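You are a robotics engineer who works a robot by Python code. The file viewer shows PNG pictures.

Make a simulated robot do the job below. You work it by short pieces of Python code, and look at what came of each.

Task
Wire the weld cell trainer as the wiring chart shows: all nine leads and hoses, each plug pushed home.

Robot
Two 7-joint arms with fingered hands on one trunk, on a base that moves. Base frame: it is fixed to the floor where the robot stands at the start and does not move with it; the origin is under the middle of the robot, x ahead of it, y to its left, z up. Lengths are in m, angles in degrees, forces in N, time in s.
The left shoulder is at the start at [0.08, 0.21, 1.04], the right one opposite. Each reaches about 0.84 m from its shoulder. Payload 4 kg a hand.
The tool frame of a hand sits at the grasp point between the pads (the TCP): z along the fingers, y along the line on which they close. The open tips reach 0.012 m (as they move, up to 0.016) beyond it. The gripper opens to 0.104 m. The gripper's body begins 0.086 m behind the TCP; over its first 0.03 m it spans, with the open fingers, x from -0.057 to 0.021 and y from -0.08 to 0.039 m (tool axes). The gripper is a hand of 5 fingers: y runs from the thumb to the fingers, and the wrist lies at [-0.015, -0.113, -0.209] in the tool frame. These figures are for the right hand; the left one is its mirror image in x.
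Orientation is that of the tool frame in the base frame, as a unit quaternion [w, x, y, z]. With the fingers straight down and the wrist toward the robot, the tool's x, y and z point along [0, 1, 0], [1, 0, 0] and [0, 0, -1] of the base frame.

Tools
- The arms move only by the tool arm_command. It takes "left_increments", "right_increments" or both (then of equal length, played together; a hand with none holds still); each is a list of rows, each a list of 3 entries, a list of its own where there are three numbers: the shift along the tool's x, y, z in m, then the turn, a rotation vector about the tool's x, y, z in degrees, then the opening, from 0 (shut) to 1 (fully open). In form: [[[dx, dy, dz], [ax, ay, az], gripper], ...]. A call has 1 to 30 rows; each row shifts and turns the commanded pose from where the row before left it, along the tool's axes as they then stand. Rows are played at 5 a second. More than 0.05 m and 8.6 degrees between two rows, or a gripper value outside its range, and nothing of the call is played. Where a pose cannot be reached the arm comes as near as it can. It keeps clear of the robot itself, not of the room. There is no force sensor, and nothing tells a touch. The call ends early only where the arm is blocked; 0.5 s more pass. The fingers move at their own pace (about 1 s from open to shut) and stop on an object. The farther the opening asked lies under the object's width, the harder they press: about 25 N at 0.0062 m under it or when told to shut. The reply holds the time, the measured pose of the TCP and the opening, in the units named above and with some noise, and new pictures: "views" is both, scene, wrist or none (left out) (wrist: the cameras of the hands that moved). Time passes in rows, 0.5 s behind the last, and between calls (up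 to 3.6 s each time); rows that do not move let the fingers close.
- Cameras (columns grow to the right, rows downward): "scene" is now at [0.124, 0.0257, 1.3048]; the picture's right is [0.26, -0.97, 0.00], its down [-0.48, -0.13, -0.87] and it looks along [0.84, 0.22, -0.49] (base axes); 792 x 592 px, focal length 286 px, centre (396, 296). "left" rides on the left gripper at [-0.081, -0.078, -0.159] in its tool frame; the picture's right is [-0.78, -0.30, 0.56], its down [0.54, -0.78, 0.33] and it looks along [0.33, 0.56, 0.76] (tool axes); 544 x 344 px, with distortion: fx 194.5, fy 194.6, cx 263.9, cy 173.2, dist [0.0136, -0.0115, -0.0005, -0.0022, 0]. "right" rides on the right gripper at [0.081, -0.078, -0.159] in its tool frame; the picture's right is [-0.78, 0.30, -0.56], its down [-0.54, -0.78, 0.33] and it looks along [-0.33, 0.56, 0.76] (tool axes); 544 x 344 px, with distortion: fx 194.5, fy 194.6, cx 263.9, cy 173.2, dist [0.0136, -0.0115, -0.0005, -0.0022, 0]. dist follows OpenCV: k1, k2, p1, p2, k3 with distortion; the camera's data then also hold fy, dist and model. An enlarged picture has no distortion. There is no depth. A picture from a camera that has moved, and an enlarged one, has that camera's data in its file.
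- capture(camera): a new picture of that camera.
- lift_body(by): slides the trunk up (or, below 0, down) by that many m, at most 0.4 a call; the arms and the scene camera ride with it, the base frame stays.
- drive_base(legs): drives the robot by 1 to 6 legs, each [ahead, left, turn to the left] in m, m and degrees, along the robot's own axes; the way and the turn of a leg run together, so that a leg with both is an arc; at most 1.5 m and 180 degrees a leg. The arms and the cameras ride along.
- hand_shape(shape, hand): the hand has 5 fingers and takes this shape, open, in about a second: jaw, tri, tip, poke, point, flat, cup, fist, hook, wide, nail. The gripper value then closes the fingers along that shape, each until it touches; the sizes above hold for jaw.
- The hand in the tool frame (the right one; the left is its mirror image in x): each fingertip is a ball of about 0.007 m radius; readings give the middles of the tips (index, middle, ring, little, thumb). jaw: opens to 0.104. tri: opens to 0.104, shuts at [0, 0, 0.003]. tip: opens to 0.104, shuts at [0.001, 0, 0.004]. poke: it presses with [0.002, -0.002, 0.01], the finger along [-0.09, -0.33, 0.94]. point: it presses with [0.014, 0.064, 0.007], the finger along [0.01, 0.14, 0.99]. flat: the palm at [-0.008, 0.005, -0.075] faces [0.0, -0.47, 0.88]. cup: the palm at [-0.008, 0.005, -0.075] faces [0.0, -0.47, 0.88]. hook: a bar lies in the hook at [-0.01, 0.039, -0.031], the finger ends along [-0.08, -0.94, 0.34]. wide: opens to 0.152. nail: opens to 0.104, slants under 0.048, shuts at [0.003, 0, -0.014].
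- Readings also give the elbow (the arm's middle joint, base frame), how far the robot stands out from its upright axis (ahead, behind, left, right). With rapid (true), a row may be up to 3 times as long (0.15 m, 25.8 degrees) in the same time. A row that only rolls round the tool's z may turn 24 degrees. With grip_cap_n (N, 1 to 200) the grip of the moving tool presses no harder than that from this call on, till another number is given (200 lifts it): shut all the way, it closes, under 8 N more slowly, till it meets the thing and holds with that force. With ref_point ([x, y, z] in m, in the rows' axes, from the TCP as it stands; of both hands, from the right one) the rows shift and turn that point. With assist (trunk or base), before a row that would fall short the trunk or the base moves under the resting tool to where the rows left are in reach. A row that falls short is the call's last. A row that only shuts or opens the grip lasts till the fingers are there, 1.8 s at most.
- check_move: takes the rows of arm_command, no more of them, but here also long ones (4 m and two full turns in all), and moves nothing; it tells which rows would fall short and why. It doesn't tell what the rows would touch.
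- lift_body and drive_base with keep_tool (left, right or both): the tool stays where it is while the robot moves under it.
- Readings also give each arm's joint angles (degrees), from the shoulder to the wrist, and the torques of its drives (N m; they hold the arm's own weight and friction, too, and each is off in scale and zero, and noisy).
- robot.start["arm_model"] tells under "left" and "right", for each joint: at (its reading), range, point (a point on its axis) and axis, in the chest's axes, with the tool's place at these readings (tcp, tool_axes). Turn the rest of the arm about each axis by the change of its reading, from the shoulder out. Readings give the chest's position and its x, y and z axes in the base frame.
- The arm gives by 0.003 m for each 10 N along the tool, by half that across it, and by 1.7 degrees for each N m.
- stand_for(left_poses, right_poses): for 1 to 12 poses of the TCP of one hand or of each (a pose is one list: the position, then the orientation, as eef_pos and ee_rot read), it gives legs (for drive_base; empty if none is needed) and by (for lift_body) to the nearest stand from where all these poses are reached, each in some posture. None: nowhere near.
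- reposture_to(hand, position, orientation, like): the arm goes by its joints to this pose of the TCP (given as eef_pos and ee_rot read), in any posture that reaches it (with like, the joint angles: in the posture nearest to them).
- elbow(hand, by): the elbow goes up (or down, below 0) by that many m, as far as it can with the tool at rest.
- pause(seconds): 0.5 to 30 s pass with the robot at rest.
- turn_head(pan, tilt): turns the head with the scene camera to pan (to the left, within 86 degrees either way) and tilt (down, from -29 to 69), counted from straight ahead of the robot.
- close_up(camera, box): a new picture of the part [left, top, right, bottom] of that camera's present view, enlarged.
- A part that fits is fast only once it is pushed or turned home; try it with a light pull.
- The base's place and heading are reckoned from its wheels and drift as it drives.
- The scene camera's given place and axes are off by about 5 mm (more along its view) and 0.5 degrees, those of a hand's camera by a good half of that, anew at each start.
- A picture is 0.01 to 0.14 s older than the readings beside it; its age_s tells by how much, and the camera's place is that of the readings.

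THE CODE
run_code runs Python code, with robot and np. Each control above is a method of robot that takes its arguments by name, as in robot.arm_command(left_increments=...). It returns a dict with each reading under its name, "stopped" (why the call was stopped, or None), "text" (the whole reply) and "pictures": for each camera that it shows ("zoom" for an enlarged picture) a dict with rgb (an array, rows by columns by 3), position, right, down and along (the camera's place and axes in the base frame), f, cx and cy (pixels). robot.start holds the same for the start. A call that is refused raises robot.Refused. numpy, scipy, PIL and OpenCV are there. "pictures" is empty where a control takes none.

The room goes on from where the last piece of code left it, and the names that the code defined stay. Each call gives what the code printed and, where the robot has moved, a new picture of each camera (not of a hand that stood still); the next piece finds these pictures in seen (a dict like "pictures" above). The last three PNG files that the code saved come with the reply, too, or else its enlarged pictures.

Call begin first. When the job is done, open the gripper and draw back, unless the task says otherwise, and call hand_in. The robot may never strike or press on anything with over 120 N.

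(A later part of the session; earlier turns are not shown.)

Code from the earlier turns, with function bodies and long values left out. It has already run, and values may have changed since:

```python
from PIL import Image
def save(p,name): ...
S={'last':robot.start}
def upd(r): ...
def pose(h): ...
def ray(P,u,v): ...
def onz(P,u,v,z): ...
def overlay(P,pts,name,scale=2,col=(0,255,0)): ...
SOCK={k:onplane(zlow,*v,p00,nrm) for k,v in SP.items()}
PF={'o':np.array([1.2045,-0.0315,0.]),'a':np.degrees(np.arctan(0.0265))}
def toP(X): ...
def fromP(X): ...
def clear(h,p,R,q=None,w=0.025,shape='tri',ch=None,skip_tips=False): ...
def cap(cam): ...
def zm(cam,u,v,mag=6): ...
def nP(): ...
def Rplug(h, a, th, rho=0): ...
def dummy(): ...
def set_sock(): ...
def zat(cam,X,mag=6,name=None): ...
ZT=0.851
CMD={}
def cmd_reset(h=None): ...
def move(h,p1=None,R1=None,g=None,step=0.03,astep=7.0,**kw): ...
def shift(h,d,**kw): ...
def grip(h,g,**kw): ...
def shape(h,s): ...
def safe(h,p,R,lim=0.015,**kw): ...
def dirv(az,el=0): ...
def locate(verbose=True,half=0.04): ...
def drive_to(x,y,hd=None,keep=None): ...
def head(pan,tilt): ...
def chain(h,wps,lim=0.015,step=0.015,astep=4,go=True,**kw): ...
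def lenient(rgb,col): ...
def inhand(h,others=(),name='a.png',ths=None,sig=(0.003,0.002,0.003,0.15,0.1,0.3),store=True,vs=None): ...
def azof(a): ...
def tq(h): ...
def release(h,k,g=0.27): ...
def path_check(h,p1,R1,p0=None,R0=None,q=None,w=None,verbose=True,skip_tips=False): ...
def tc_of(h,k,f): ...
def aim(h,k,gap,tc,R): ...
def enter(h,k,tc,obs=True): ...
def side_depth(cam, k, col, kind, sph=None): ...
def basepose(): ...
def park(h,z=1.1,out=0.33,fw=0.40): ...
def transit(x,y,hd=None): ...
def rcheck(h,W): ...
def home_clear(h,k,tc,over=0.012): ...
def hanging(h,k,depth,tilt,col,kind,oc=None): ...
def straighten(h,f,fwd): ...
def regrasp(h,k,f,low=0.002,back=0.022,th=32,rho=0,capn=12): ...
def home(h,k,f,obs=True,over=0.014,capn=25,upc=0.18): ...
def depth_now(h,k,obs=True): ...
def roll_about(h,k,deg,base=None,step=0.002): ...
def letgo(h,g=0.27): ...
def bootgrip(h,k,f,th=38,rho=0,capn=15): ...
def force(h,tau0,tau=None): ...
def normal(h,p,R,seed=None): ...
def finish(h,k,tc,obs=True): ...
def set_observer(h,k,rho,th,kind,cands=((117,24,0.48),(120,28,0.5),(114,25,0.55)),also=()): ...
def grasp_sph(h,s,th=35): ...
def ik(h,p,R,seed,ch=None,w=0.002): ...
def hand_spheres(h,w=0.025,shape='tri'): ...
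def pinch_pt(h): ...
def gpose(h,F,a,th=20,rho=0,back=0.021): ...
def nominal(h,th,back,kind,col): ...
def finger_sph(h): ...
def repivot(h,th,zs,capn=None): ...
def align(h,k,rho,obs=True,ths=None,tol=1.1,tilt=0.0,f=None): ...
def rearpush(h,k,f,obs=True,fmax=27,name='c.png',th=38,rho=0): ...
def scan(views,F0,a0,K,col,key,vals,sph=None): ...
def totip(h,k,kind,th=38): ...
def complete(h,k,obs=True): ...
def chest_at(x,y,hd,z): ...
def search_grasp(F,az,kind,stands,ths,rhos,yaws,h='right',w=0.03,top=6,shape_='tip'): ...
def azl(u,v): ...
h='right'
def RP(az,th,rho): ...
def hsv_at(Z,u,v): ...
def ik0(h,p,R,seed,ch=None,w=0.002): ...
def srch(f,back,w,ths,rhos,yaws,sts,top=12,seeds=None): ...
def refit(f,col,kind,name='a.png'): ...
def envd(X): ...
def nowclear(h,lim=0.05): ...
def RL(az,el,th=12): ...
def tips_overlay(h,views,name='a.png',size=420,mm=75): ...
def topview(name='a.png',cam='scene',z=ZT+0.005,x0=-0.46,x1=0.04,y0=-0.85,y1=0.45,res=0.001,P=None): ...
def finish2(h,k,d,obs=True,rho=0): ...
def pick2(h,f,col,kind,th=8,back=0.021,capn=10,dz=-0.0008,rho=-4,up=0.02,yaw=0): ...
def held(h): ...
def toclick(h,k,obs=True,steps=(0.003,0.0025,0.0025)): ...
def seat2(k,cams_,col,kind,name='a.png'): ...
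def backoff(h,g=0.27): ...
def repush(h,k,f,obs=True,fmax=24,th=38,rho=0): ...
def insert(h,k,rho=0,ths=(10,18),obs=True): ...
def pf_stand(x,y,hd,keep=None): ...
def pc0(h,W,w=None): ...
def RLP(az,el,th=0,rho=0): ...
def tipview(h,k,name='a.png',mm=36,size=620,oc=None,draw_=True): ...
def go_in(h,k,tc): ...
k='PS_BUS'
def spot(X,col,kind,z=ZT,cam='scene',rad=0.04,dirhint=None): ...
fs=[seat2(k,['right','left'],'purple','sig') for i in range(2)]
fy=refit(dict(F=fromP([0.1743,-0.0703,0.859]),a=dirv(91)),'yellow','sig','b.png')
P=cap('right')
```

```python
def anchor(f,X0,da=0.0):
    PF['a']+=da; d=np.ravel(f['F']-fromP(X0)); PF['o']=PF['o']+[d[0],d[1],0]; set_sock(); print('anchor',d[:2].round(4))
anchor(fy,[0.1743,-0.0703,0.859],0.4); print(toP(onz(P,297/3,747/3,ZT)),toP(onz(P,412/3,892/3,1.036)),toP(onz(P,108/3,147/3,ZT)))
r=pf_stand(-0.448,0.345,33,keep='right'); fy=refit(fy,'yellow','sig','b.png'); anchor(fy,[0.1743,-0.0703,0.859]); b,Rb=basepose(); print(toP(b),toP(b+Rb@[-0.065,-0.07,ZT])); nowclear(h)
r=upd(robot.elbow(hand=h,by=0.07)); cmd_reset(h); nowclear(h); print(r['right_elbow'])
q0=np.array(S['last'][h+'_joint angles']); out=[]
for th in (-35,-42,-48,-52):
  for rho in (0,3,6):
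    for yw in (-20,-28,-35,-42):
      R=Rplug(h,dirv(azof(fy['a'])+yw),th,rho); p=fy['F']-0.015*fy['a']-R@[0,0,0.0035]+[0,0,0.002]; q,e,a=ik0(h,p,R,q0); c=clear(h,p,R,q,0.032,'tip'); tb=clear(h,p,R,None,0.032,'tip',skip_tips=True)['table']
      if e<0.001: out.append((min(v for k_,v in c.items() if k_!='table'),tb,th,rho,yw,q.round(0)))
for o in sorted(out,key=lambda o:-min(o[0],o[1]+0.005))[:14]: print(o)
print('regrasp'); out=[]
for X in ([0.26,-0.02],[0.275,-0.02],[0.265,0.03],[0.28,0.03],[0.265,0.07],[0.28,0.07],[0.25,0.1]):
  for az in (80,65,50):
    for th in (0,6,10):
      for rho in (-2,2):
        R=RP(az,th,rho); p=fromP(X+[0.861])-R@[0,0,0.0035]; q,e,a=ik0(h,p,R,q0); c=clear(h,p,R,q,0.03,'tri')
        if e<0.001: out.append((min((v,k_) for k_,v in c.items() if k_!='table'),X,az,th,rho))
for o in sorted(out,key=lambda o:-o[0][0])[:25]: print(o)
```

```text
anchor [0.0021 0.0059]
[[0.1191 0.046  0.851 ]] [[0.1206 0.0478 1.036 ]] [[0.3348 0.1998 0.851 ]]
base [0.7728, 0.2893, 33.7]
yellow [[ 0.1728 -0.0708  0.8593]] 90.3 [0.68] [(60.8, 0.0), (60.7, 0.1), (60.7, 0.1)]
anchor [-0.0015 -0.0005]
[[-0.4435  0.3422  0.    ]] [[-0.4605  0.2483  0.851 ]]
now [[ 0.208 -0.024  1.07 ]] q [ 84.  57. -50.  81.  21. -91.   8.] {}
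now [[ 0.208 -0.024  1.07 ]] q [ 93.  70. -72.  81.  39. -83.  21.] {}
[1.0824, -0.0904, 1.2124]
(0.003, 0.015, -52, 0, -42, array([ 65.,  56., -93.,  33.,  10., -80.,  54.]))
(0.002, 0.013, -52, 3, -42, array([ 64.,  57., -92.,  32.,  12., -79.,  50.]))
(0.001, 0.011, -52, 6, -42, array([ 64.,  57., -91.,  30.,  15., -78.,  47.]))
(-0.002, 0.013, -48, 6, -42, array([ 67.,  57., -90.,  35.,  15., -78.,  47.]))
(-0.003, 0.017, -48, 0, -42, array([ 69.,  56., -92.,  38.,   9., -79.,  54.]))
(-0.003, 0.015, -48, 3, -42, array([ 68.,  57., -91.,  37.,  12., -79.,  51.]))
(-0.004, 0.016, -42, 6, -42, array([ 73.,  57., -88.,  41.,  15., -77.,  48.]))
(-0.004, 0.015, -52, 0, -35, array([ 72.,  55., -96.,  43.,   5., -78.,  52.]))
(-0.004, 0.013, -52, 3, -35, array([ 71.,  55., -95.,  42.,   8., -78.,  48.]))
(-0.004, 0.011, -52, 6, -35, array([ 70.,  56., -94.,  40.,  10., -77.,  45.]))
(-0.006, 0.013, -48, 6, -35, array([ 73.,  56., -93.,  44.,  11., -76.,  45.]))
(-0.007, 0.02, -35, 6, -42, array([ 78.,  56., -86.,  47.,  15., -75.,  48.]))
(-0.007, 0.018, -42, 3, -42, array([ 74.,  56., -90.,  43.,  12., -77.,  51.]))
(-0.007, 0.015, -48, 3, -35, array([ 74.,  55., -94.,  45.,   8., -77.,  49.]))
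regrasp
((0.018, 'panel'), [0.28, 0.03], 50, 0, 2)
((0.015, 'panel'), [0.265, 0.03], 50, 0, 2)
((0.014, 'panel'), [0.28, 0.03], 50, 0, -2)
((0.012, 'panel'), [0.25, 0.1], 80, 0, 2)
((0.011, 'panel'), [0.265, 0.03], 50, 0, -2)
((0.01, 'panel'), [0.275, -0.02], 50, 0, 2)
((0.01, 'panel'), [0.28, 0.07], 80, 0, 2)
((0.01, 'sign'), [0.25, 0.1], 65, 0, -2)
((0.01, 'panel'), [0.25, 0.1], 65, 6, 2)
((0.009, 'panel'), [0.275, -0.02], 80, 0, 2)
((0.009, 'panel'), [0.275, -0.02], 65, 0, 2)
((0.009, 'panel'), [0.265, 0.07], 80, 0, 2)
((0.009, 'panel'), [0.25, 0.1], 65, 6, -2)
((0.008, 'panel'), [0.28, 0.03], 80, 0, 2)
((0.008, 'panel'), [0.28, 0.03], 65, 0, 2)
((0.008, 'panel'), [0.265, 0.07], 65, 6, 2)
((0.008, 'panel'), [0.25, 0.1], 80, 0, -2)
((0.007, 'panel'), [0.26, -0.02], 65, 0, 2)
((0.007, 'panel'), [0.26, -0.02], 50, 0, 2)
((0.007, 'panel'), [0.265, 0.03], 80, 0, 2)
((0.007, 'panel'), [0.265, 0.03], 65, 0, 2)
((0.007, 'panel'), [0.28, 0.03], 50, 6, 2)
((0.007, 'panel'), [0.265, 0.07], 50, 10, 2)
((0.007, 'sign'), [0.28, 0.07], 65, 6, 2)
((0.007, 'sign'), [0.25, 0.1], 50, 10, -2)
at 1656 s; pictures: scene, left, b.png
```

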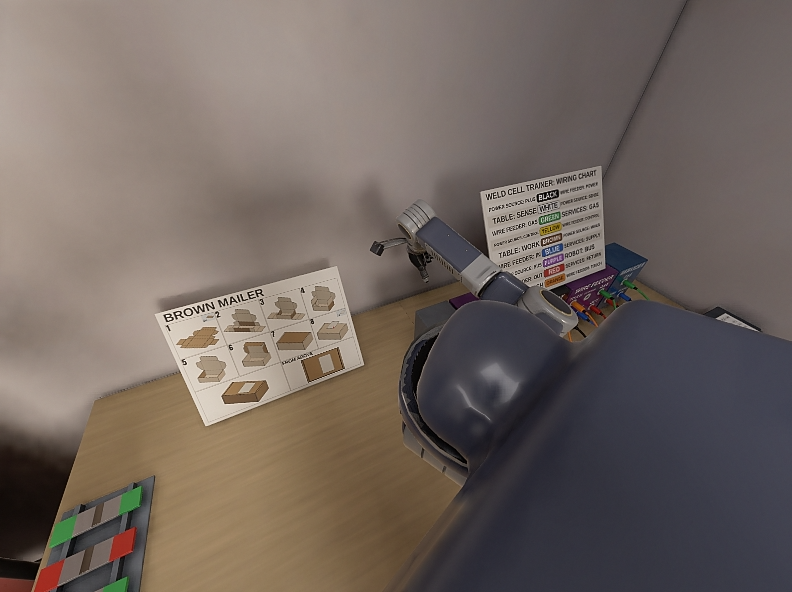

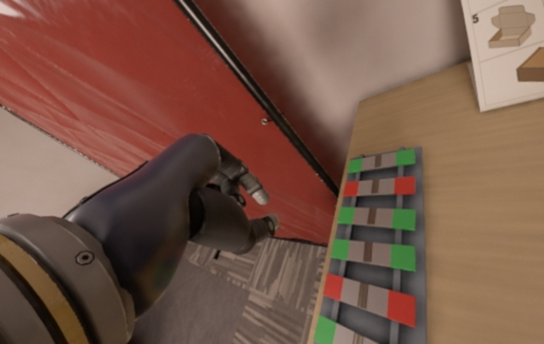

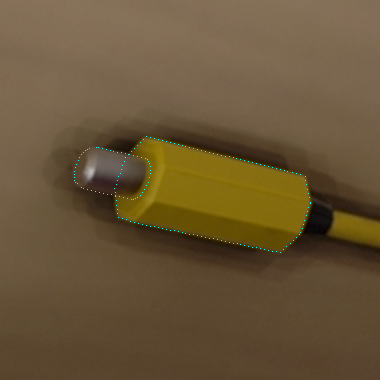

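```python
r=move(h,fromP([0.21,0.0,1.10]),RP(70,-25,4),step=0.015); r=upd(robot.elbow(hand=h,by=-0.16)); cmd_reset(h); nowclear(h); print(r['right_elbow'],r['text'][:200])
def s_y(q0,ch=None):
    out=[]
    for th in (-35,-42,-48,-52):
      for rho in (0,3,6):
        for yw in (-28,-35,-42):
          R=Rplug(h,dirv(azof(fy['a'])+yw),th,rho); p=fy['F']-0.015*fy['a']-R@[0,0,0.0035]+[0,0,0.002]; q,e,a=ik0(h,p,R,q0,ch); c=clear(h,p,R,q,0.032,'tip',ch); tb=clear(h,p,R,None,0.032,'tip',skip_tips=True)['table']
          if e<0.001: out.append((min(v for k_,v in c.items() if k_!='table'),tb,th,rho,yw,q.round(0)))
    for o in sorted(out,key=lambda o:-min(o[0],o[1]+0.005))[:8]: print(o)
s_y(np.array(S['last'][h+'_joint angles'])); print(); s_y(np.array([47,38,7,47,-59,-65,12.]))
```

```text
now [[0.21  0.001 1.095]] q [ 60.  48. -20.  84. -11. -98.  -4.] {}
[1.139, 0.0587, 1.1018] time_s: 1658.9
left_eef_pos: [0.9511, 0.7456, 1.1482]
left_ee_rot: [0.088, 0.459, 0.868, 0.167]
left_grip_width: 0.0143
left_shape: tip
left_fingertips: [[-0.0015, 0.0131, 0.0042], [0.009, -0.0041, -0
(0.021, 0.015, -52, 0, -42, array([ 57.,  43., -37.,  33., -38., -76.,  39.]))
(0.019, 0.015, -52, 0, -35, array([ 61.,  37., -38.,  42., -41., -72.,  33.]))
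(0.018, 0.013, -52, 3, -35, array([ 61.,  38., -37.,  41., -39., -72.,  30.]))
(0.017, 0.013, -52, 3, -42, array([ 56.,  44., -36.,  32., -36., -76.,  36.]))
(0.015, 0.017, -48, 0, -42, array([ 59.,  41., -35.,  38., -38., -75.,  38.]))
(0.014, 0.011, -52, 6, -35, array([ 60.,  40., -36.,  40., -36., -73.,  27.]))
(0.014, 0.011, -52, 6, -42, array([ 56.,  45., -35.,  30., -34., -76.,  33.]))
(0.013, 0.017, -48, 0, -35, array([ 63.,  35., -35.,  46., -40., -70.,  31.]))

(0.026, 0.017, -48, 0, -42, array([ 44.,  38.,   5.,  38., -64., -67.,  31.]))
(0.024, 0.015, -48, 3, -42, array([ 44.,  40.,   6.,  37., -62., -68.,  28.]))
(0.028, 0.015, -52, 0, -42, array([ 44.,  40.,   3.,  33., -67., -69.,  34.]))
(0.019, 0.015, -52, 0, -35, array([ 44.,  34.,   3.,  42., -66., -64.,  27.]))
(0.022, 0.013, -48, 6, -42, array([ 45.,  41.,   7.,  35., -61., -68.,  25.]))
(0.023, 0.013, -52, 3, -35, array([ 44.,  35.,   4.,  41., -64., -65.,  23.]))
(0.029, 0.013, -52, 3, -42, array([ 44.,  41.,   4.,  32., -65., -69.,  30.]))
(0.017, 0.015, -48, 3, -35, array([ 44.,  34.,   6.,  45., -60., -63.,  21.]))
at 1659 s; pictures: scene, right
```

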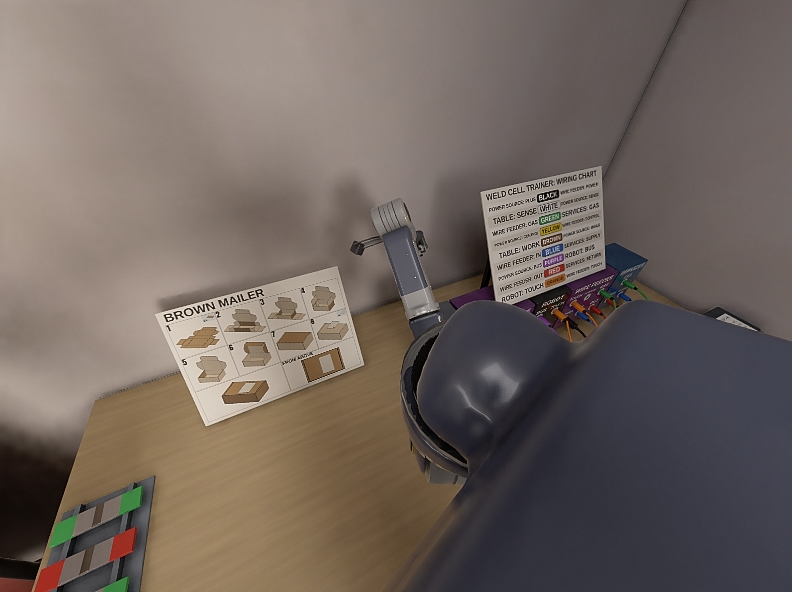

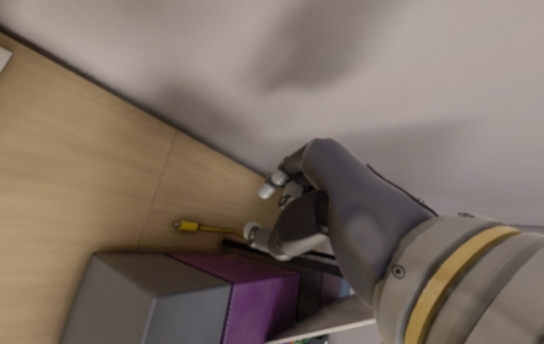

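```python
r=grip(h,0.30); Rg=Rplug(h,dirv(azof(fy['a'])-38),-50,1); pg=fy['F']-0.017*fy['a']-Rg@[0,0,0.0035]
W=[(pg+[0.02,0.02,0.17],Rg),(pg+[0.012,0.01,0.07],Rg),(pg+[0,0,0.03],Rg),(pg+[0,0,0.001],Rg)]
pc0(h,W); rcheck(h,W)
for w_ in W[:3]:
    r=move(h,*w_,step=0.015,astep=4); c=nowclear(h)
    if min(c.values())<0.015: break
fy=refit(fy,'yellow','sig','a.png')
```

```text
[[ 0.196 -0.066  1.031]] [ 59.  46. -31.  62. -36. -93.  13.] err 0.0000 {'panel': 0.048, 'sign': 0.042}
[[ 0.188 -0.075  0.931]] [ 60.  41. -33.  51. -38. -81.  24.] err 0.0000 {'panel': 0.031, 'sign': 0.041}
[[ 0.176 -0.085  0.891]] [ 61.  38. -34.  47. -39. -76.  29.] err 0.0000 {'table': 0.03, 'panel': 0.016, 'sign': 0.049}
[[ 0.176 -0.085  0.862]] [ 59.  39. -34.  40. -40. -73.  34.] err 0.0000 {'table': 0.001, 'panel': 0.015}
every row is in reach
now [[ 0.196 -0.068  1.033]] q [ 59.  46. -30.  63. -36. -92.  12.] {'panel': 0.047, 'sign': 0.044}
now [[ 0.19  -0.077  0.933]] q [ 60.  40. -31.  52. -39. -81.  23.] {'panel': 0.031, 'sign': 0.048}
now [[ 0.174 -0.085  0.894]] q [ 61.  37. -31.  49. -41. -76.  27.] {'table': 0.033, 'panel': 0.015}
yellow [[ 0.1734 -0.0721  0.859 ]] 90.0 [0.7] [(67.8, 0.0), (67.8, 0.1), (67.8, 0.1)]
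at 1664 s; pictures: scene, right, a.png
```

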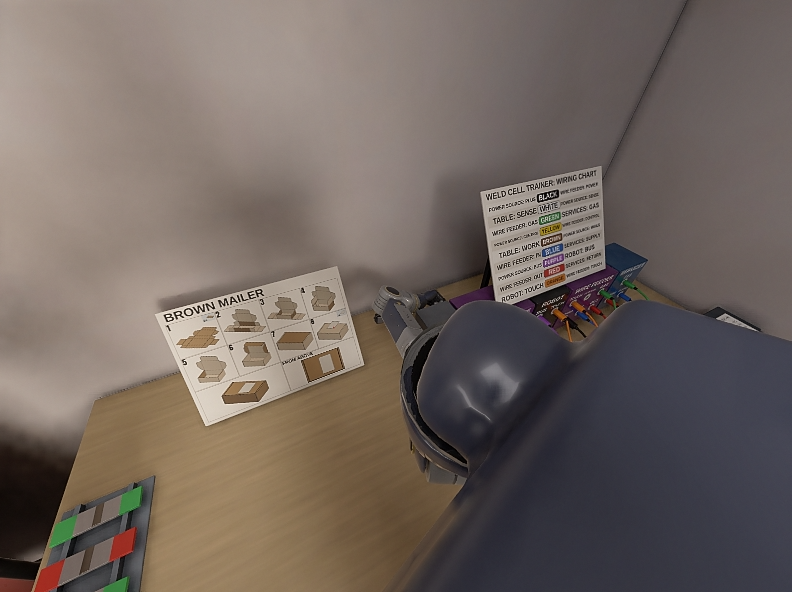

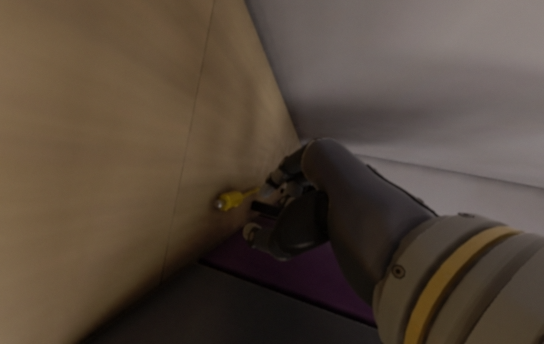

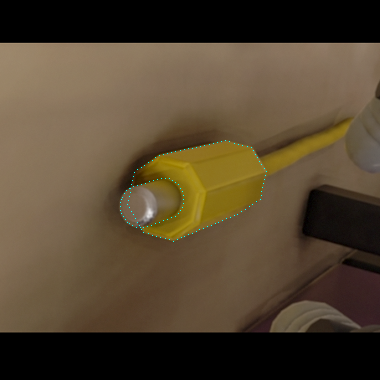

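```python
pg=fy['F']-0.017*fy['a']-Rg@[0,0,0.0035]
r=move(h,pg+[0,0,0.012],step=0.006); tau0=np.array(r[h+'_joint torques']); nowclear(h)
r=move(h,pg+[0,0,0.0],step=0.003,learn=False); print('at grasp',((pose(h)[0]-pg)*1000).round(1),force(h,tau0)); nowclear(h); z0=zat(h,pose(h)[0],5)
r=grip(h,0,grip_cap_n=8); r=upd(robot.pause(seconds=0.6)); print(r['right_grip_width']); z1=zat(h,pose(h)[0],5)
r=shift(h,[0.008,0.008,0.008],step=0.004); print(r['right_grip_width']); z2=zat(h,pose(h)[0],5)
Image.fromarray(np.hstack([z0['rgb'],z1['rgb'],z2['rgb']])).save('a.png')
pc0(h,[(fromP([0.225,-0.05,0.868]),RP(56,-46,1)),(fromP([0.255,-0.025,0.87]),RP(60,-32,2)),(fromP([0.272,0.005,0.87]),RP(60,-16,3)),(fromP([0.275,0.025,0.868]),RP(58,-8,3))])
```

```text
now [[ 0.172 -0.085  0.875]] q [ 60.  37. -31.  45. -41. -74.  30.] {'table': 0.014, 'panel': 0.012}
at grasp [-2.  -0.3  1.5] [-0.3  0.6  0.1]
now [[ 0.173 -0.087  0.863]] q [ 60.  38. -32.  42. -42. -72.  32.] {'table': 0.002, 'panel': 0.012}
0.0179
0.0179
[[ 0.225 -0.05   0.868]] [ 52.  44. -30.  33. -37. -70.  35.] err 0.0000 {'table': 0.007, 'panel': 0.027, 'sign': 0.021}
[[ 0.255 -0.025  0.87 ]] [ 53.  43. -25.  40. -28. -64.  28.] err 0.0000 {'table': 0.007, 'panel': 0.035, 'wall': 0.03, 'sign': 0.012}
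[[0.272 0.005 0.87 ]] [ 55.  42. -20.  46. -15. -61.  25.] err 0.0000 {'table': 0.007, 'panel': 0.03, 'wall': 0.022, 'sign': 0.011}
[[0.275 0.025 0.868]] [ 55.  40. -17.  49. -11. -60.  26.] err 0.0000 {'table': 0.005, 'panel': 0.029, 'wall': 0.023, 'sign': 0.01}
at 1669 s; pictures: scene, right, a.png
```

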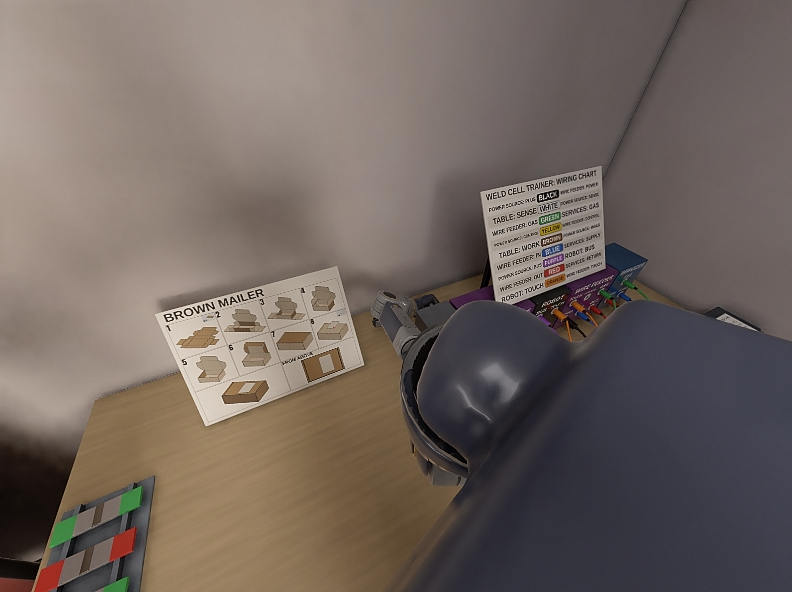

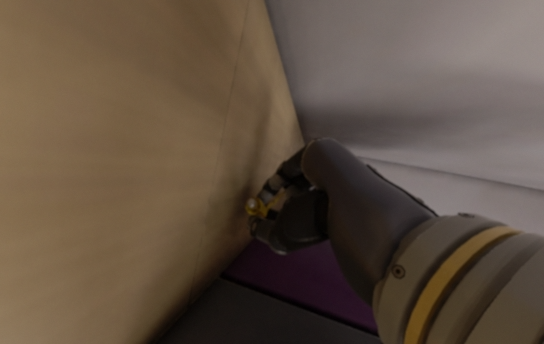

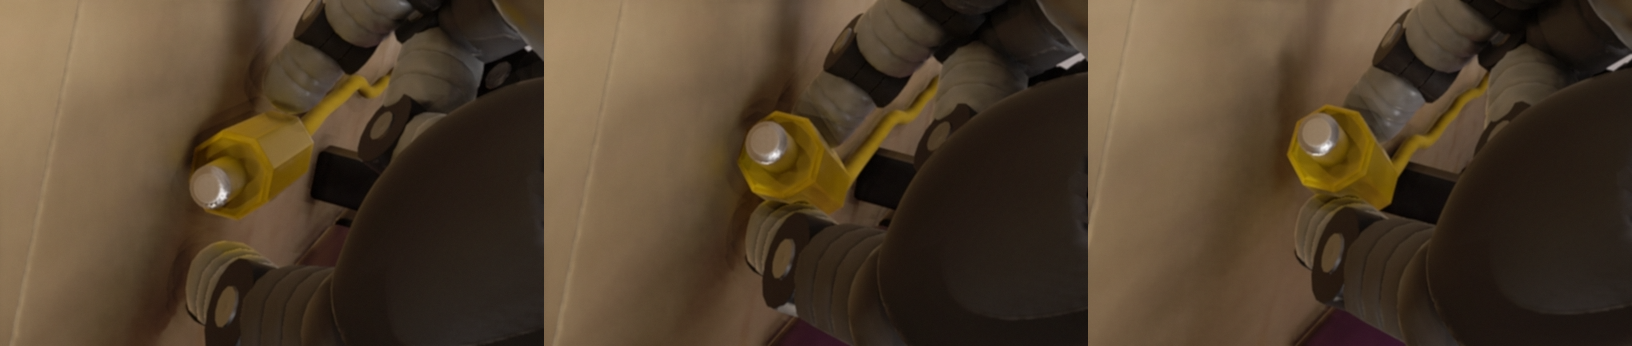

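```python
W=[(fromP([0.225,-0.06,0.869]),RP(56,-44,1)),(fromP([0.255,-0.04,0.871]),RP(58,-30,2)),(fromP([0.272,-0.005,0.871]),RP(58,-12,3)),(fromP([0.277,0.025,0.869]),RP(55,-2,2))]
pc0(h,W)
for w_ in W:
    r=move(h,*w_,step=0.008,astep=3); c=nowclear(h); print(r['right_grip_width'])
    if min(v for k_,v in c.items() if k_!='table')<0.012: break
z=zat(h,pose(h)[0],4,'a.png')
```

```text
[[ 0.225 -0.06   0.869]] [ 54.  44. -29.  35. -36. -68.  33.] err 0.0000 {'table': 0.008, 'panel': 0.023, 'sign': 0.033}
[[ 0.255 -0.04   0.871]] [ 55.  45. -24.  39. -26. -63.  28.] err 0.0000 {'table': 0.008, 'panel': 0.024, 'wall': 0.031, 'sign': 0.03}
[[ 0.272 -0.005  0.871]] [ 56.  42. -18.  46. -13. -60.  24.] err 0.0000 {'table': 0.008, 'panel': 0.021, 'wall': 0.024, 'sign': 0.029}
[[0.277 0.025 0.869]] [ 56.  38. -15.  51.  -8. -58.  28.] err 0.0000 {'table': 0.006, 'panel': 0.02, 'wall': 0.026, 'sign': 0.022}
now [[ 0.222 -0.061  0.87 ]] q [ 54.  43. -29.  37. -37. -68.  33.] {'table': 0.009, 'panel': 0.026, 'sign': 0.034}
0.0179
now [[ 0.253 -0.04   0.873]] q [ 56.  44. -26.  41. -25. -64.  28.] {'table': 0.011, 'panel': 0.023, 'wall': 0.033, 'sign': 0.029}
0.0179
now [[ 0.272 -0.005  0.871]] q [ 57.  42. -19.  46. -12. -60.  24.] {'table': 0.008, 'panel': 0.02, 'wall': 0.024, 'sign': 0.031}
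0.0161
now [[0.276 0.025 0.869]] q [ 57.  38. -16.  52.  -8. -58.  28.] {'table': 0.006, 'panel': 0.018, 'wall': 0.028, 'sign': 0.022}
0.0132
at 1676 s; pictures: scene, right, a.png
```

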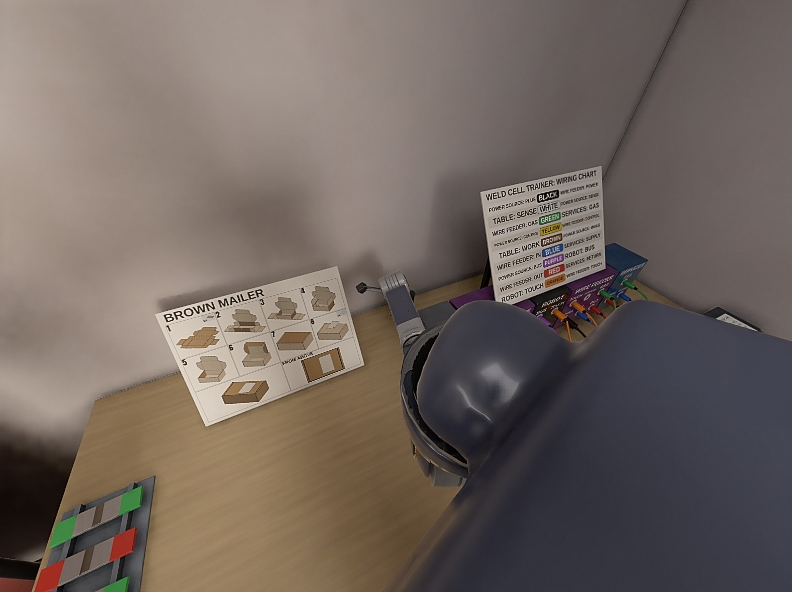

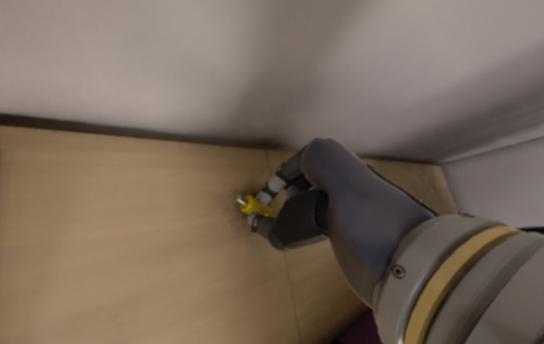

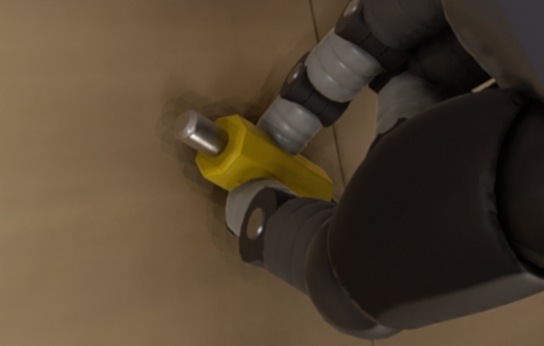

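```python
q0=np.array(S['last'][h+'_joint angles']); out=[]
for X in ([0.275,0.025],[0.285,0.025],[0.275,0.05],[0.288,0.05],[0.275,0.075],[0.288,0.075],[0.27,0.1],[0.285,0.1]):
  for az in (75,60,45):
    for th in (8,12):
      for rho in (-2,1):
        R=RP(az,th,rho); p=fromP(X+[0.861])-R@[0,0,0.0035]; q,e,a=ik0(h,p,R,q0); c=clear(h,p,R,q,0.03,'tri')
        if e<0.001: out.append((min((v,k_) for k_,v in c.items() if k_!='table'),X,az,th,rho))
for az in (75,60,45):
    for o in sorted([o for o in out if o[2]==az],key=lambda o:-o[0][0])[:7]: print(o)
```

```text
((0.012, 'panel'), [0.27, 0.1], 75, 8, 1)
((0.01, 'sign'), [0.285, 0.1], 75, 8, -2)
((0.006, 'panel'), [0.27, 0.1], 75, 8, -2)
((0.006, 'sign'), [0.285, 0.1], 75, 8, 1)
((0.004, 'panel'), [0.285, 0.1], 75, 12, 1)
((0.001, 'panel'), [0.285, 0.1], 75, 12, -2)
((0.0, 'panel'), [0.288, 0.075], 75, 8, 1)
((0.009, 'panel'), [0.288, 0.075], 60, 12, 1)
((0.008, 'sign'), [0.27, 0.1], 60, 12, -2)
((0.007, 'panel'), [0.288, 0.075], 60, 12, -2)
((0.005, 'sign'), [0.275, 0.075], 60, 8, 1)
((0.005, 'panel'), [0.275, 0.075], 60, 12, 1)
((0.005, 'sign'), [0.27, 0.1], 60, 12, 1)
((0.004, 'sign'), [0.275, 0.075], 60, 8, -2)
((0.017, 'sign'), [0.275, 0.05], 45, 8, 1)
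((0.017, 'sign'), [0.288, 0.05], 45, 8, 1)
((0.017, 'panel'), [0.288, 0.05], 45, 12, -2)
((0.015, 'panel'), [0.288, 0.05], 45, 12, 1)
((0.012, 'panel'), [0.275, 0.05], 45, 12, 1)
((0.01, 'sign'), [0.275, 0.05], 45, 8, -2)
((0.01, 'panel'), [0.275, 0.05], 45, 12, -2)
at 1676 s; pictures: none, as the robot has not moved
```

```python
W=[(fromP([0.283,0.046,0.867]),RP(46,8,0)),(fromP([0.283,0.046,0.8635]),RP(46,8,0))]; pc0(h,W)
r=move(h,*W[0],step=0.006,astep=3); r=move(h,*W[1],step=0.003,learn=False); nowclear(h)
r=grip(h,0.28); r=shift(h,[-0.003,0,0.05],step=0.01); r=safe(h,fromP([0.245,0.035,0.965]),CMD[h][1],lim=0.015)
print({k_:v for k_,v in clear(h,*pose(h),None,0.104,'tri').items() if v<0.05}); r=shape(h,'tri'); r=grip(h,0.29)
s=spot(fromP([0.29,0.06,ZT+0.008]),'yellow','sig',cam='right',dirhint=dirv(60),rad=0.04)
fy=refit(s,'yellow','sig','a.png')
```

```text
[[0.283 0.046 0.867]] [ 54.  34. -14.  55. -10. -55.  42.] err 0.0000 {'table': 0.005, 'panel': 0.02, 'wall': 0.03, 'sign': 0.018}
[[0.283 0.046 0.864]] [ 54.  34. -14.  55. -10. -54.  42.] err 0.0000 {'table': 0.002, 'panel': 0.02, 'wall': 0.031, 'sign': 0.018}
now [[0.283 0.045 0.864]] q [ 55.  34. -13.  55. -10. -54.  41.] {'table': 0.002, 'panel': 0.019, 'wall': 0.031, 'sign': 0.019}
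{'wall': 0.047}
spot [1.512  0.0236 0.859 ] az 65 score 0.83
yellow [[0.2906 0.0631 0.8584]] 62.1 [0.71] [(68.3, 0.0), (68.3, 0.1), (68.2, 0.0)]
at 1689 s; pictures: scene, right, a.png
```

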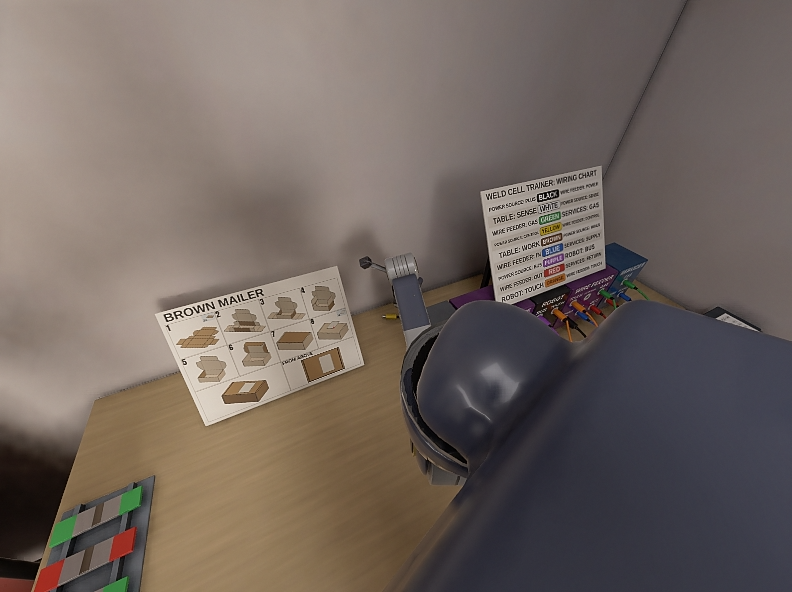

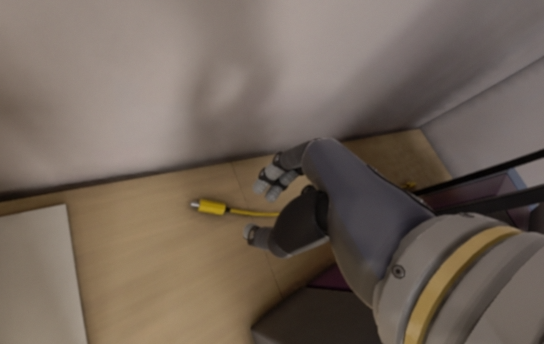

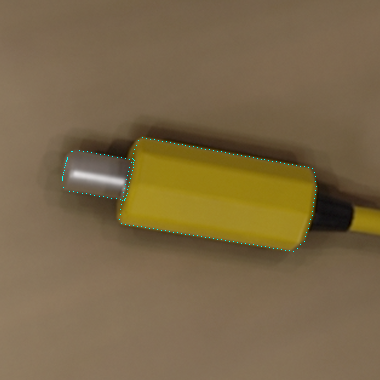

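```python
fy['F'][2]=ZT+0.008; q0=np.array(S['last'][h+'_joint angles'])
for th,rho,yw in ((9,-1,-15),(9,-2,-18),(8,-2,-20),(9,0,-12)):
    R=Rplug(h,dirv(azof(fy['a'])+yw),th,rho); p=fy['F']-0.021*fy['a']-R@[0,0,0.0035]+[0,0,0.002]; q,e,a=ik0(h,p,R,q0); print(th,rho,yw,{k_:v for k_,v in clear(h,p,R,q,0.03,'tri').items() if v<0.04})
Rg=Rplug(h,dirv(azof(fy['a'])-18),9,-2); pg=fy['F']-0.021*fy['a']-Rg@[0,0,0.0035]
r=move(h,pg+[-0.004,0,0.045],Rg,step=0.015); nowclear(h); fy=refit(fy,'yellow','sig','b.png'); fy['F'][2]=ZT+0.008; pg=fy['F']-0.021*fy['a']-Rg@[0,0,0.0035]
r=move(h,pg+[0,0,0.01],step=0.008); c=nowclear(h); tau0=np.array(r[h+'_joint torques']); assert min(v for k_,v in c.items() if k_!='table')>0.011
r=move(h,pg+[0,0,-0.0012],step=0.003,learn=False); print('at grasp',((pose(h)[0]-pg)*1000).round(1),force(h,tau0)); nowclear(h)
r=grip(h,0,grip_cap_n=10); r=upd(robot.pause(seconds=0.6)); print(r['right_grip_width']); nominal(h,9,0.021,'sig','yellow')
r=shift(h,[-0.002,0,0.025],step=0.005); print(r['right_grip_width']); f=inhand(h,ths=[9,16],store=False)
```

```text
9 -1 -15 {'table': 0.003, 'panel': 0.017, 'wall': 0.032, 'sign': 0.021}
9 -2 -18 {'table': 0.003, 'panel': 0.023, 'wall': 0.033, 'sign': 0.017}
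8 -2 -20 {'table': 0.003, 'panel': 0.028, 'wall': 0.034, 'sign': 0.015}
9 0 -12 {'table': 0.002, 'panel': 0.011, 'wall': 0.03, 'sign': 0.024}
now [[0.277 0.042 0.909]] q [ 56.  32. -13.  66. -10. -61.  41.] {'table': 0.047, 'panel': 0.037, 'wall': 0.036, 'sign': 0.025}
yellow [[0.292  0.0627 0.8589]] 62.8 [0.7] [(63.6, 0.0), (63.6, 0.0), (63.5, 0.0)]
now [[0.281 0.044 0.873]] q [ 55.  32. -13.  59. -12. -54.  44.] {'table': 0.01, 'panel': 0.023, 'wall': 0.032, 'sign': 0.019}
at grasp [-1.6 -0.2  0.5] [ 1.  -0.7 -2.3]
now [[0.28  0.044 0.863]] q [ 54.  32. -13.  57. -12. -52.  44.] {'table': 0.001, 'panel': 0.02, 'wall': 0.033, 'sign': 0.019}
0.0198
0.0174
in hand theta 19.3 yaw 2.0 vs pinch (fwd,side,up) [21.9  0.2 -3.4] tip moved [-1.6  2.3  8.6] [0.59] [(47.1, 0.0), (47.1, 0.2), (47.0, 0.5)]
at 1696 s; pictures: scene, right, b.png, a.png
```

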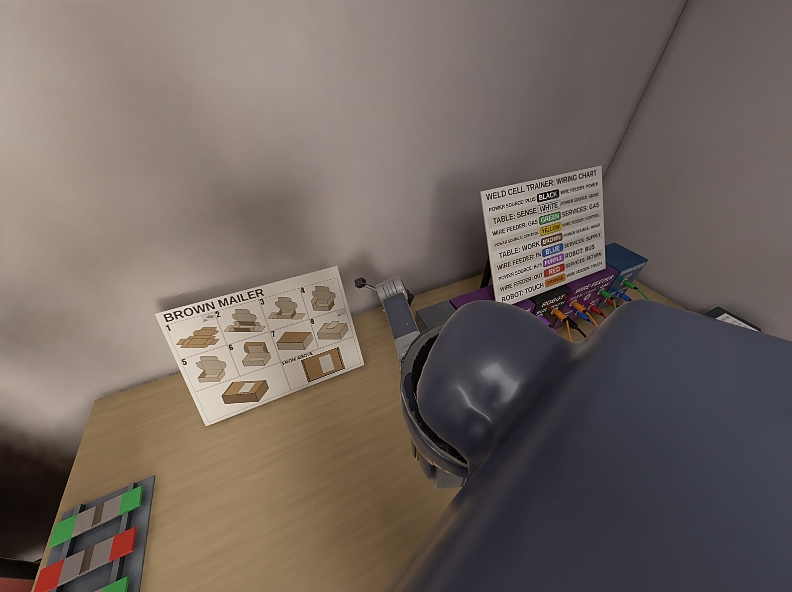

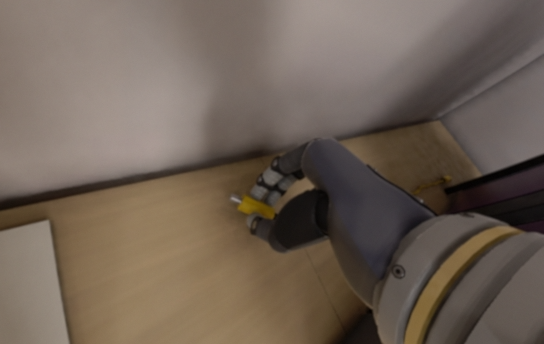

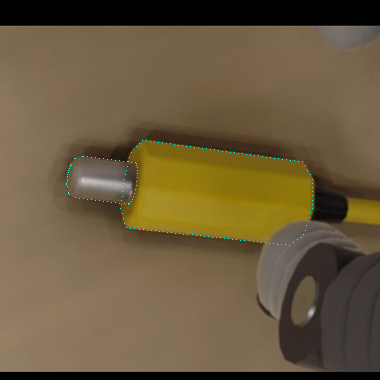

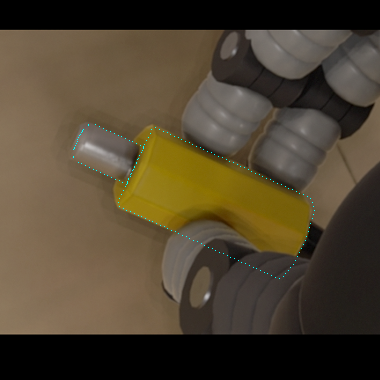

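```python
r=move(h,pg+[0,0,0.004],step=0.005,learn=False); r=move(h,pg+[0,0,0.0],step=0.003,learn=False); r=grip(h,0.24); tau0=np.array(r[h+'_joint torques'])
r=move(h,pg+[0,0,-0.0038],step=0.002,learn=False); print('at grasp',((pose(h)[0]-pg)*1000).round(1),force(h,tau0))
r=grip(h,0,grip_cap_n=10); r=upd(robot.pause(seconds=0.6)); print(r['right_grip_width'])
r=move(h,pg+[-0.002,0,0.025],step=0.005); print(r['right_grip_width']); f=inhand(h,ths=[9,16],store=False)
```

```text
at grasp [-0.2  1.1 -1.1] [ 3.6 -0.1 -7.8]
0.0094
0.0098
in hand theta 11.3 yaw -9.1 vs pinch (fwd,side,up) [21.5  0.6 -1.2] tip moved [-0.3 -5.7  3. ] [0.62] [(50.3, 0.0), (50.2, 0.1), (46.6, 4.4)]
at 1702 s; pictures: scene, right, a.png
```

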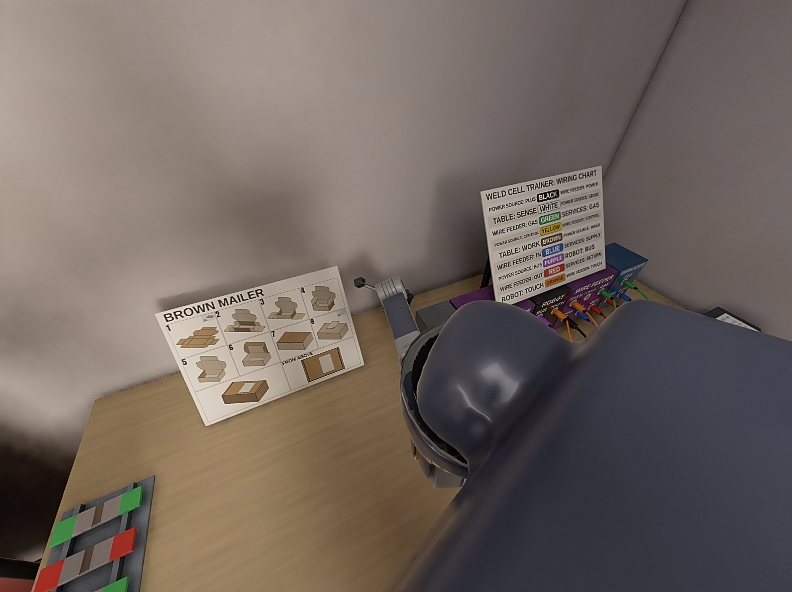

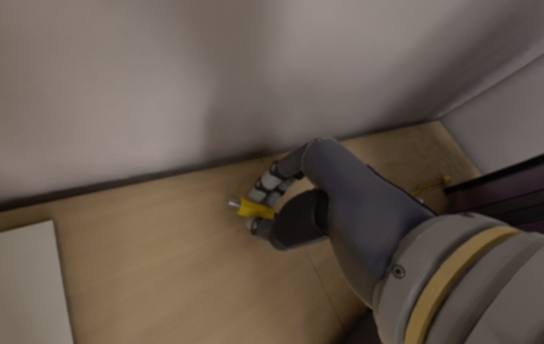

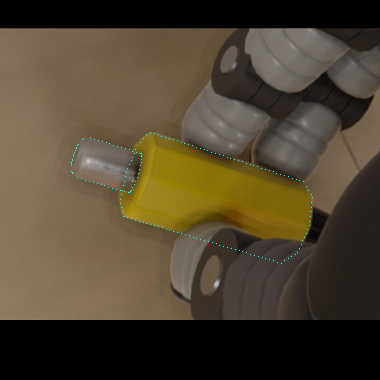

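```python
W=[(fromP([0.275,0.05,0.96]),RLP(50,6,10)),(fromP([0.27,0.07,1.07]),RLP(56,20,10)),(fromP([0.267,0.09,1.19]),RLP(60,38,10)),(fromP([0.262,0.105,1.31]),RLP(57,54,10)),(fromP([0.257,0.11,1.41]),RLP(52,66,10)),(fromP([0.252,0.11,1.465]),RLP(48,73,10)),(fromP([0.245,0.11,1.53]),RLP(44,77,10))]
pc0(h,W); ok=rcheck(h,W)
for w_ in W[:4]:
    r=move(h,*w_,step=0.014,astep=4); held(h); c=nowclear(h); print(r['right_grip_width'])
    if min(c.values())<0.015: break
r=head(-52,25); dummy()
```

```text
[[0.275 0.05  0.96 ]] [ 59.  34. -12.  73.   3. -67.  31.] err 0.0000 {'table': 0.043, 'panel': 0.033, 'wall': 0.038, 'sign': 0.028}
[[0.27 0.07 1.07]] [ 62.  38.  -7.  84.  20. -78.  26.] err 0.0000 {'panel': 0.048, 'wall': 0.042}
[[0.267 0.09  1.19 ]] [ 62.  47.   1.  88.  36. -87.  31.] err 0.0000 {'wall': 0.048}
[[0.262 0.105 1.31 ]] [ 60.  56.   7.  91.  41. -90.  46.] err 0.0000 {}
[[0.257 0.11  1.41 ]] [ 57.  64.  10.  93.  39. -89.  60.] err 0.0000 {}
[[0.252 0.11  1.465]] [ 55.  69.  11.  95.  35. -88.  68.] err 0.0000 {}
[[0.245 0.11  1.53 ]] [ 54.  78.   9.  92.  30. -88.  75.] err 0.0000 {}
every row is in reach
now [[0.274 0.051 0.96 ]] q [ 59.  33. -11.  74.   3. -67.  31.] {'panel': 0.043, 'wall': 0.042}
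0.0088
now [[0.27  0.071 1.07 ]] q [ 62.  38.  -6.  84.  20. -78.  26.] {'wall': 0.047}
0.0088
now [[0.268 0.092 1.192]] q [ 62.  47.   2.  88.  36. -88.  31.] {}
0.0095
now [[0.26  0.105 1.308]] q [ 60.  55.   8.  92.  41. -91.  45.] {}
0.009
at 1712 s; pictures: scene, right, x.png
```

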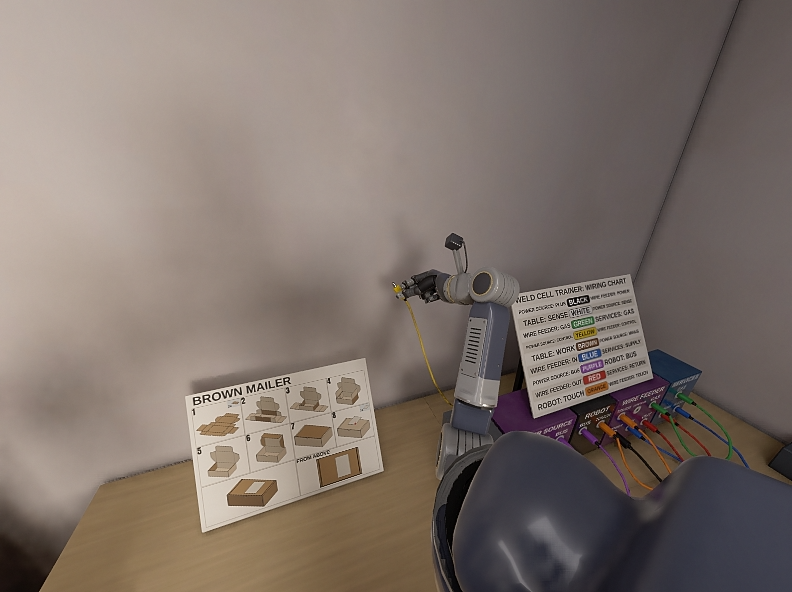

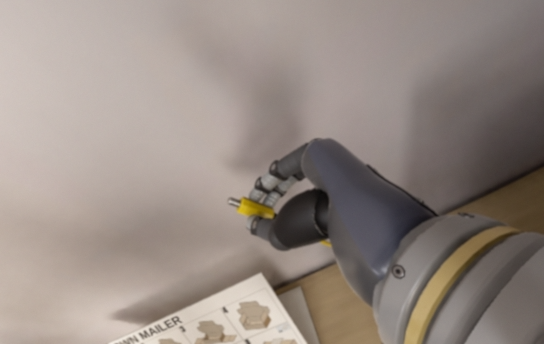

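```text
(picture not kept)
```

```python
r=move(h,*W[4],step=0.01,astep=3); held(h); r=move(h,*W[5],step=0.006,astep=3); held(h); r=move(h,*W[6],step=0.005,astep=3); held(h); r=upd(robot.pause(seconds=1.5)); nowclear(h); print(r['right_grip_width'])
r=head(-50,15); z=zm('scene',400,350,2); save(z,'a.png')
```

```text
now [[0.244 0.108 1.53 ]] q [ 55.  77.  10.  93.  30. -89.  75.] {}
0.0103
at 1723 s; pictures: scene, right, a.png
```

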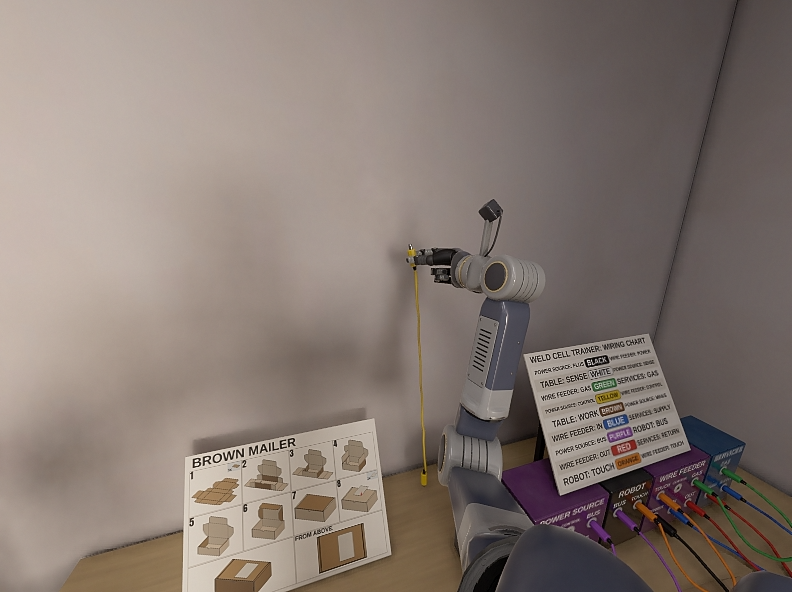

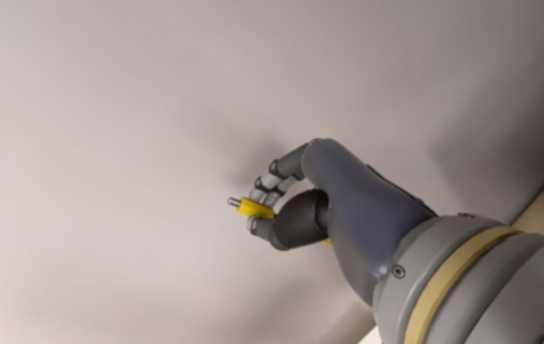

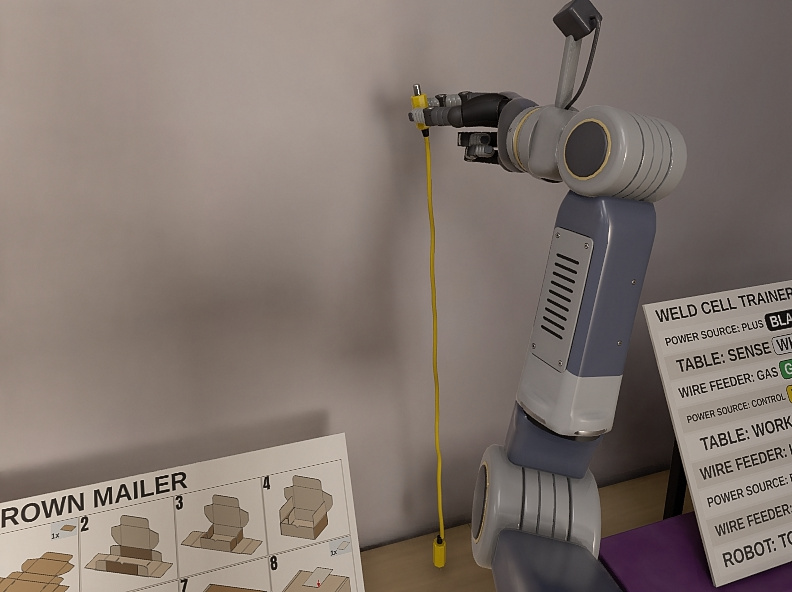

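```python
P=cap('scene'); d=ray(P,424,487); d=d[1] if isinstance(d,tuple) else d; p=pose(h)[0]; t=np.linalg.norm((p-P['position'])[:2])/np.linalg.norm(np.ravel(d)[:2]); print('tail z',P['position'][2]+t*np.ravel(d)[2])
b,Rb=basepose(); bp=np.ravel(toP(b)); r=pf_stand(bp[0]-0.42,bp[1],S['last']['robot x, y, heading'][2]-PF['a']); held(h); nowclear(h)
r=drive_to(*S['last']['robot x, y, heading'][:2],hd=15,keep='right'); held(h)
r=move(h,fromP([-0.265,0.05,1.53]),RLP(36,77,10),step=0.008,astep=3); nowclear(h)
r=drive_to(0.33,0.26,0,keep='right'); held(h); r=head(-25,36); locate(); nowclear(h); print(r['right_grip_width'])
W=[(fromP([-0.265,-0.03,1.505]),RLP(28,77,10)),(fromP([-0.265,-0.10,1.45]),RLP(20,76,10)),(fromP([-0.265,-0.19,1.37]),RLP(12,74,10)),(fromP([-0.265,-0.28,1.29]),RLP(5,71,10))]
pc0(h,W); rcheck(h,W); dummy()
```

```text
tail z 0.9155637951869721
base [0.3552, 0.2787, 33.8]
now [[-0.176  0.101  1.529]] q [ 55.  78.  10.  93.  30. -89.  75.] {}
base [0.3563, 0.2768, 14.3]
now [[-0.265  0.05   1.527]] q [ 40.  76.   3. 104.  27. -94.  85.] {}
base [0.3298, 0.2597, -0.9]
located 2 shift [ 1.8 -8.9] -0.4 dz -0.1 res 0.2 {'o': array([ 1.2245, -0.0534,  0.    ]), 'a': np.float64(0.6889300121275754)}
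now [[-0.269  0.05   1.528]] q [ 22.  77.  -8.  93.  21. -80.  92.] {}
0.0099
[[-0.265 -0.03   1.505]] [ 27.  73.  -6.  91.  19. -75.  89.] err 0.0000 {}
[[-0.265 -0.1    1.45 ]] [ 32.  64.  -6.  92.  15. -69.  87.] err 0.0000 {}
[[-0.265 -0.19   1.37 ]] [ 37.  55.  -4.  88.  13. -58.  82.] err 0.0000 {}
[[-0.265 -0.28   1.29 ]] [ 42.  51.  -3.  76.  13. -45.  77.] err 0.0000 {}
every row is in reach
at 1741 s; pictures: scene, right, left, x.png
```

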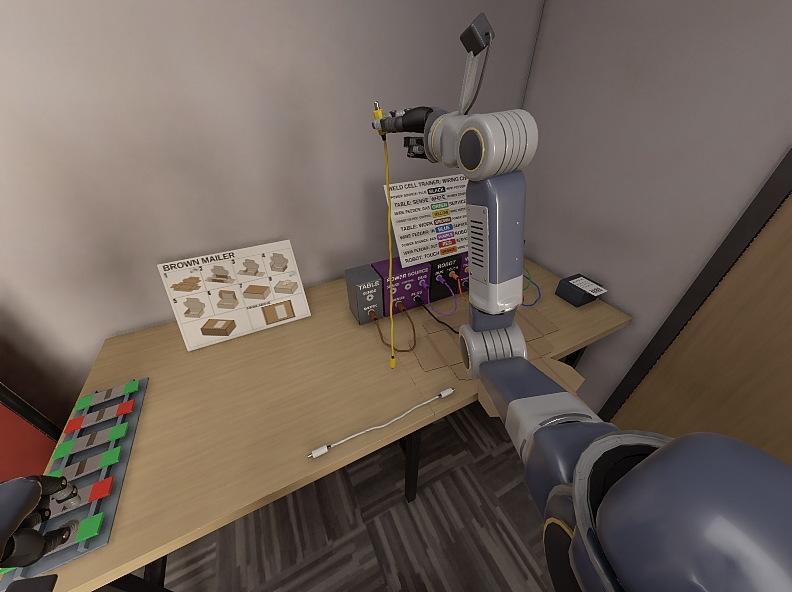

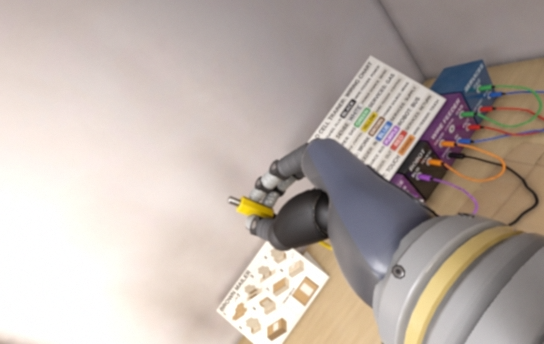

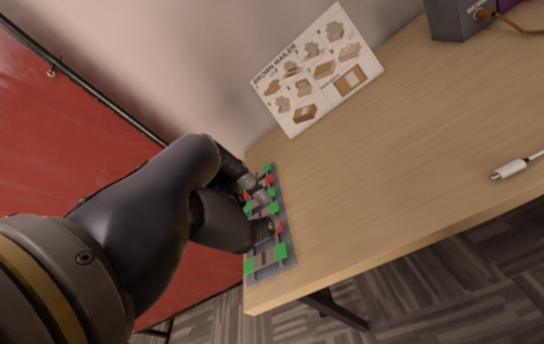

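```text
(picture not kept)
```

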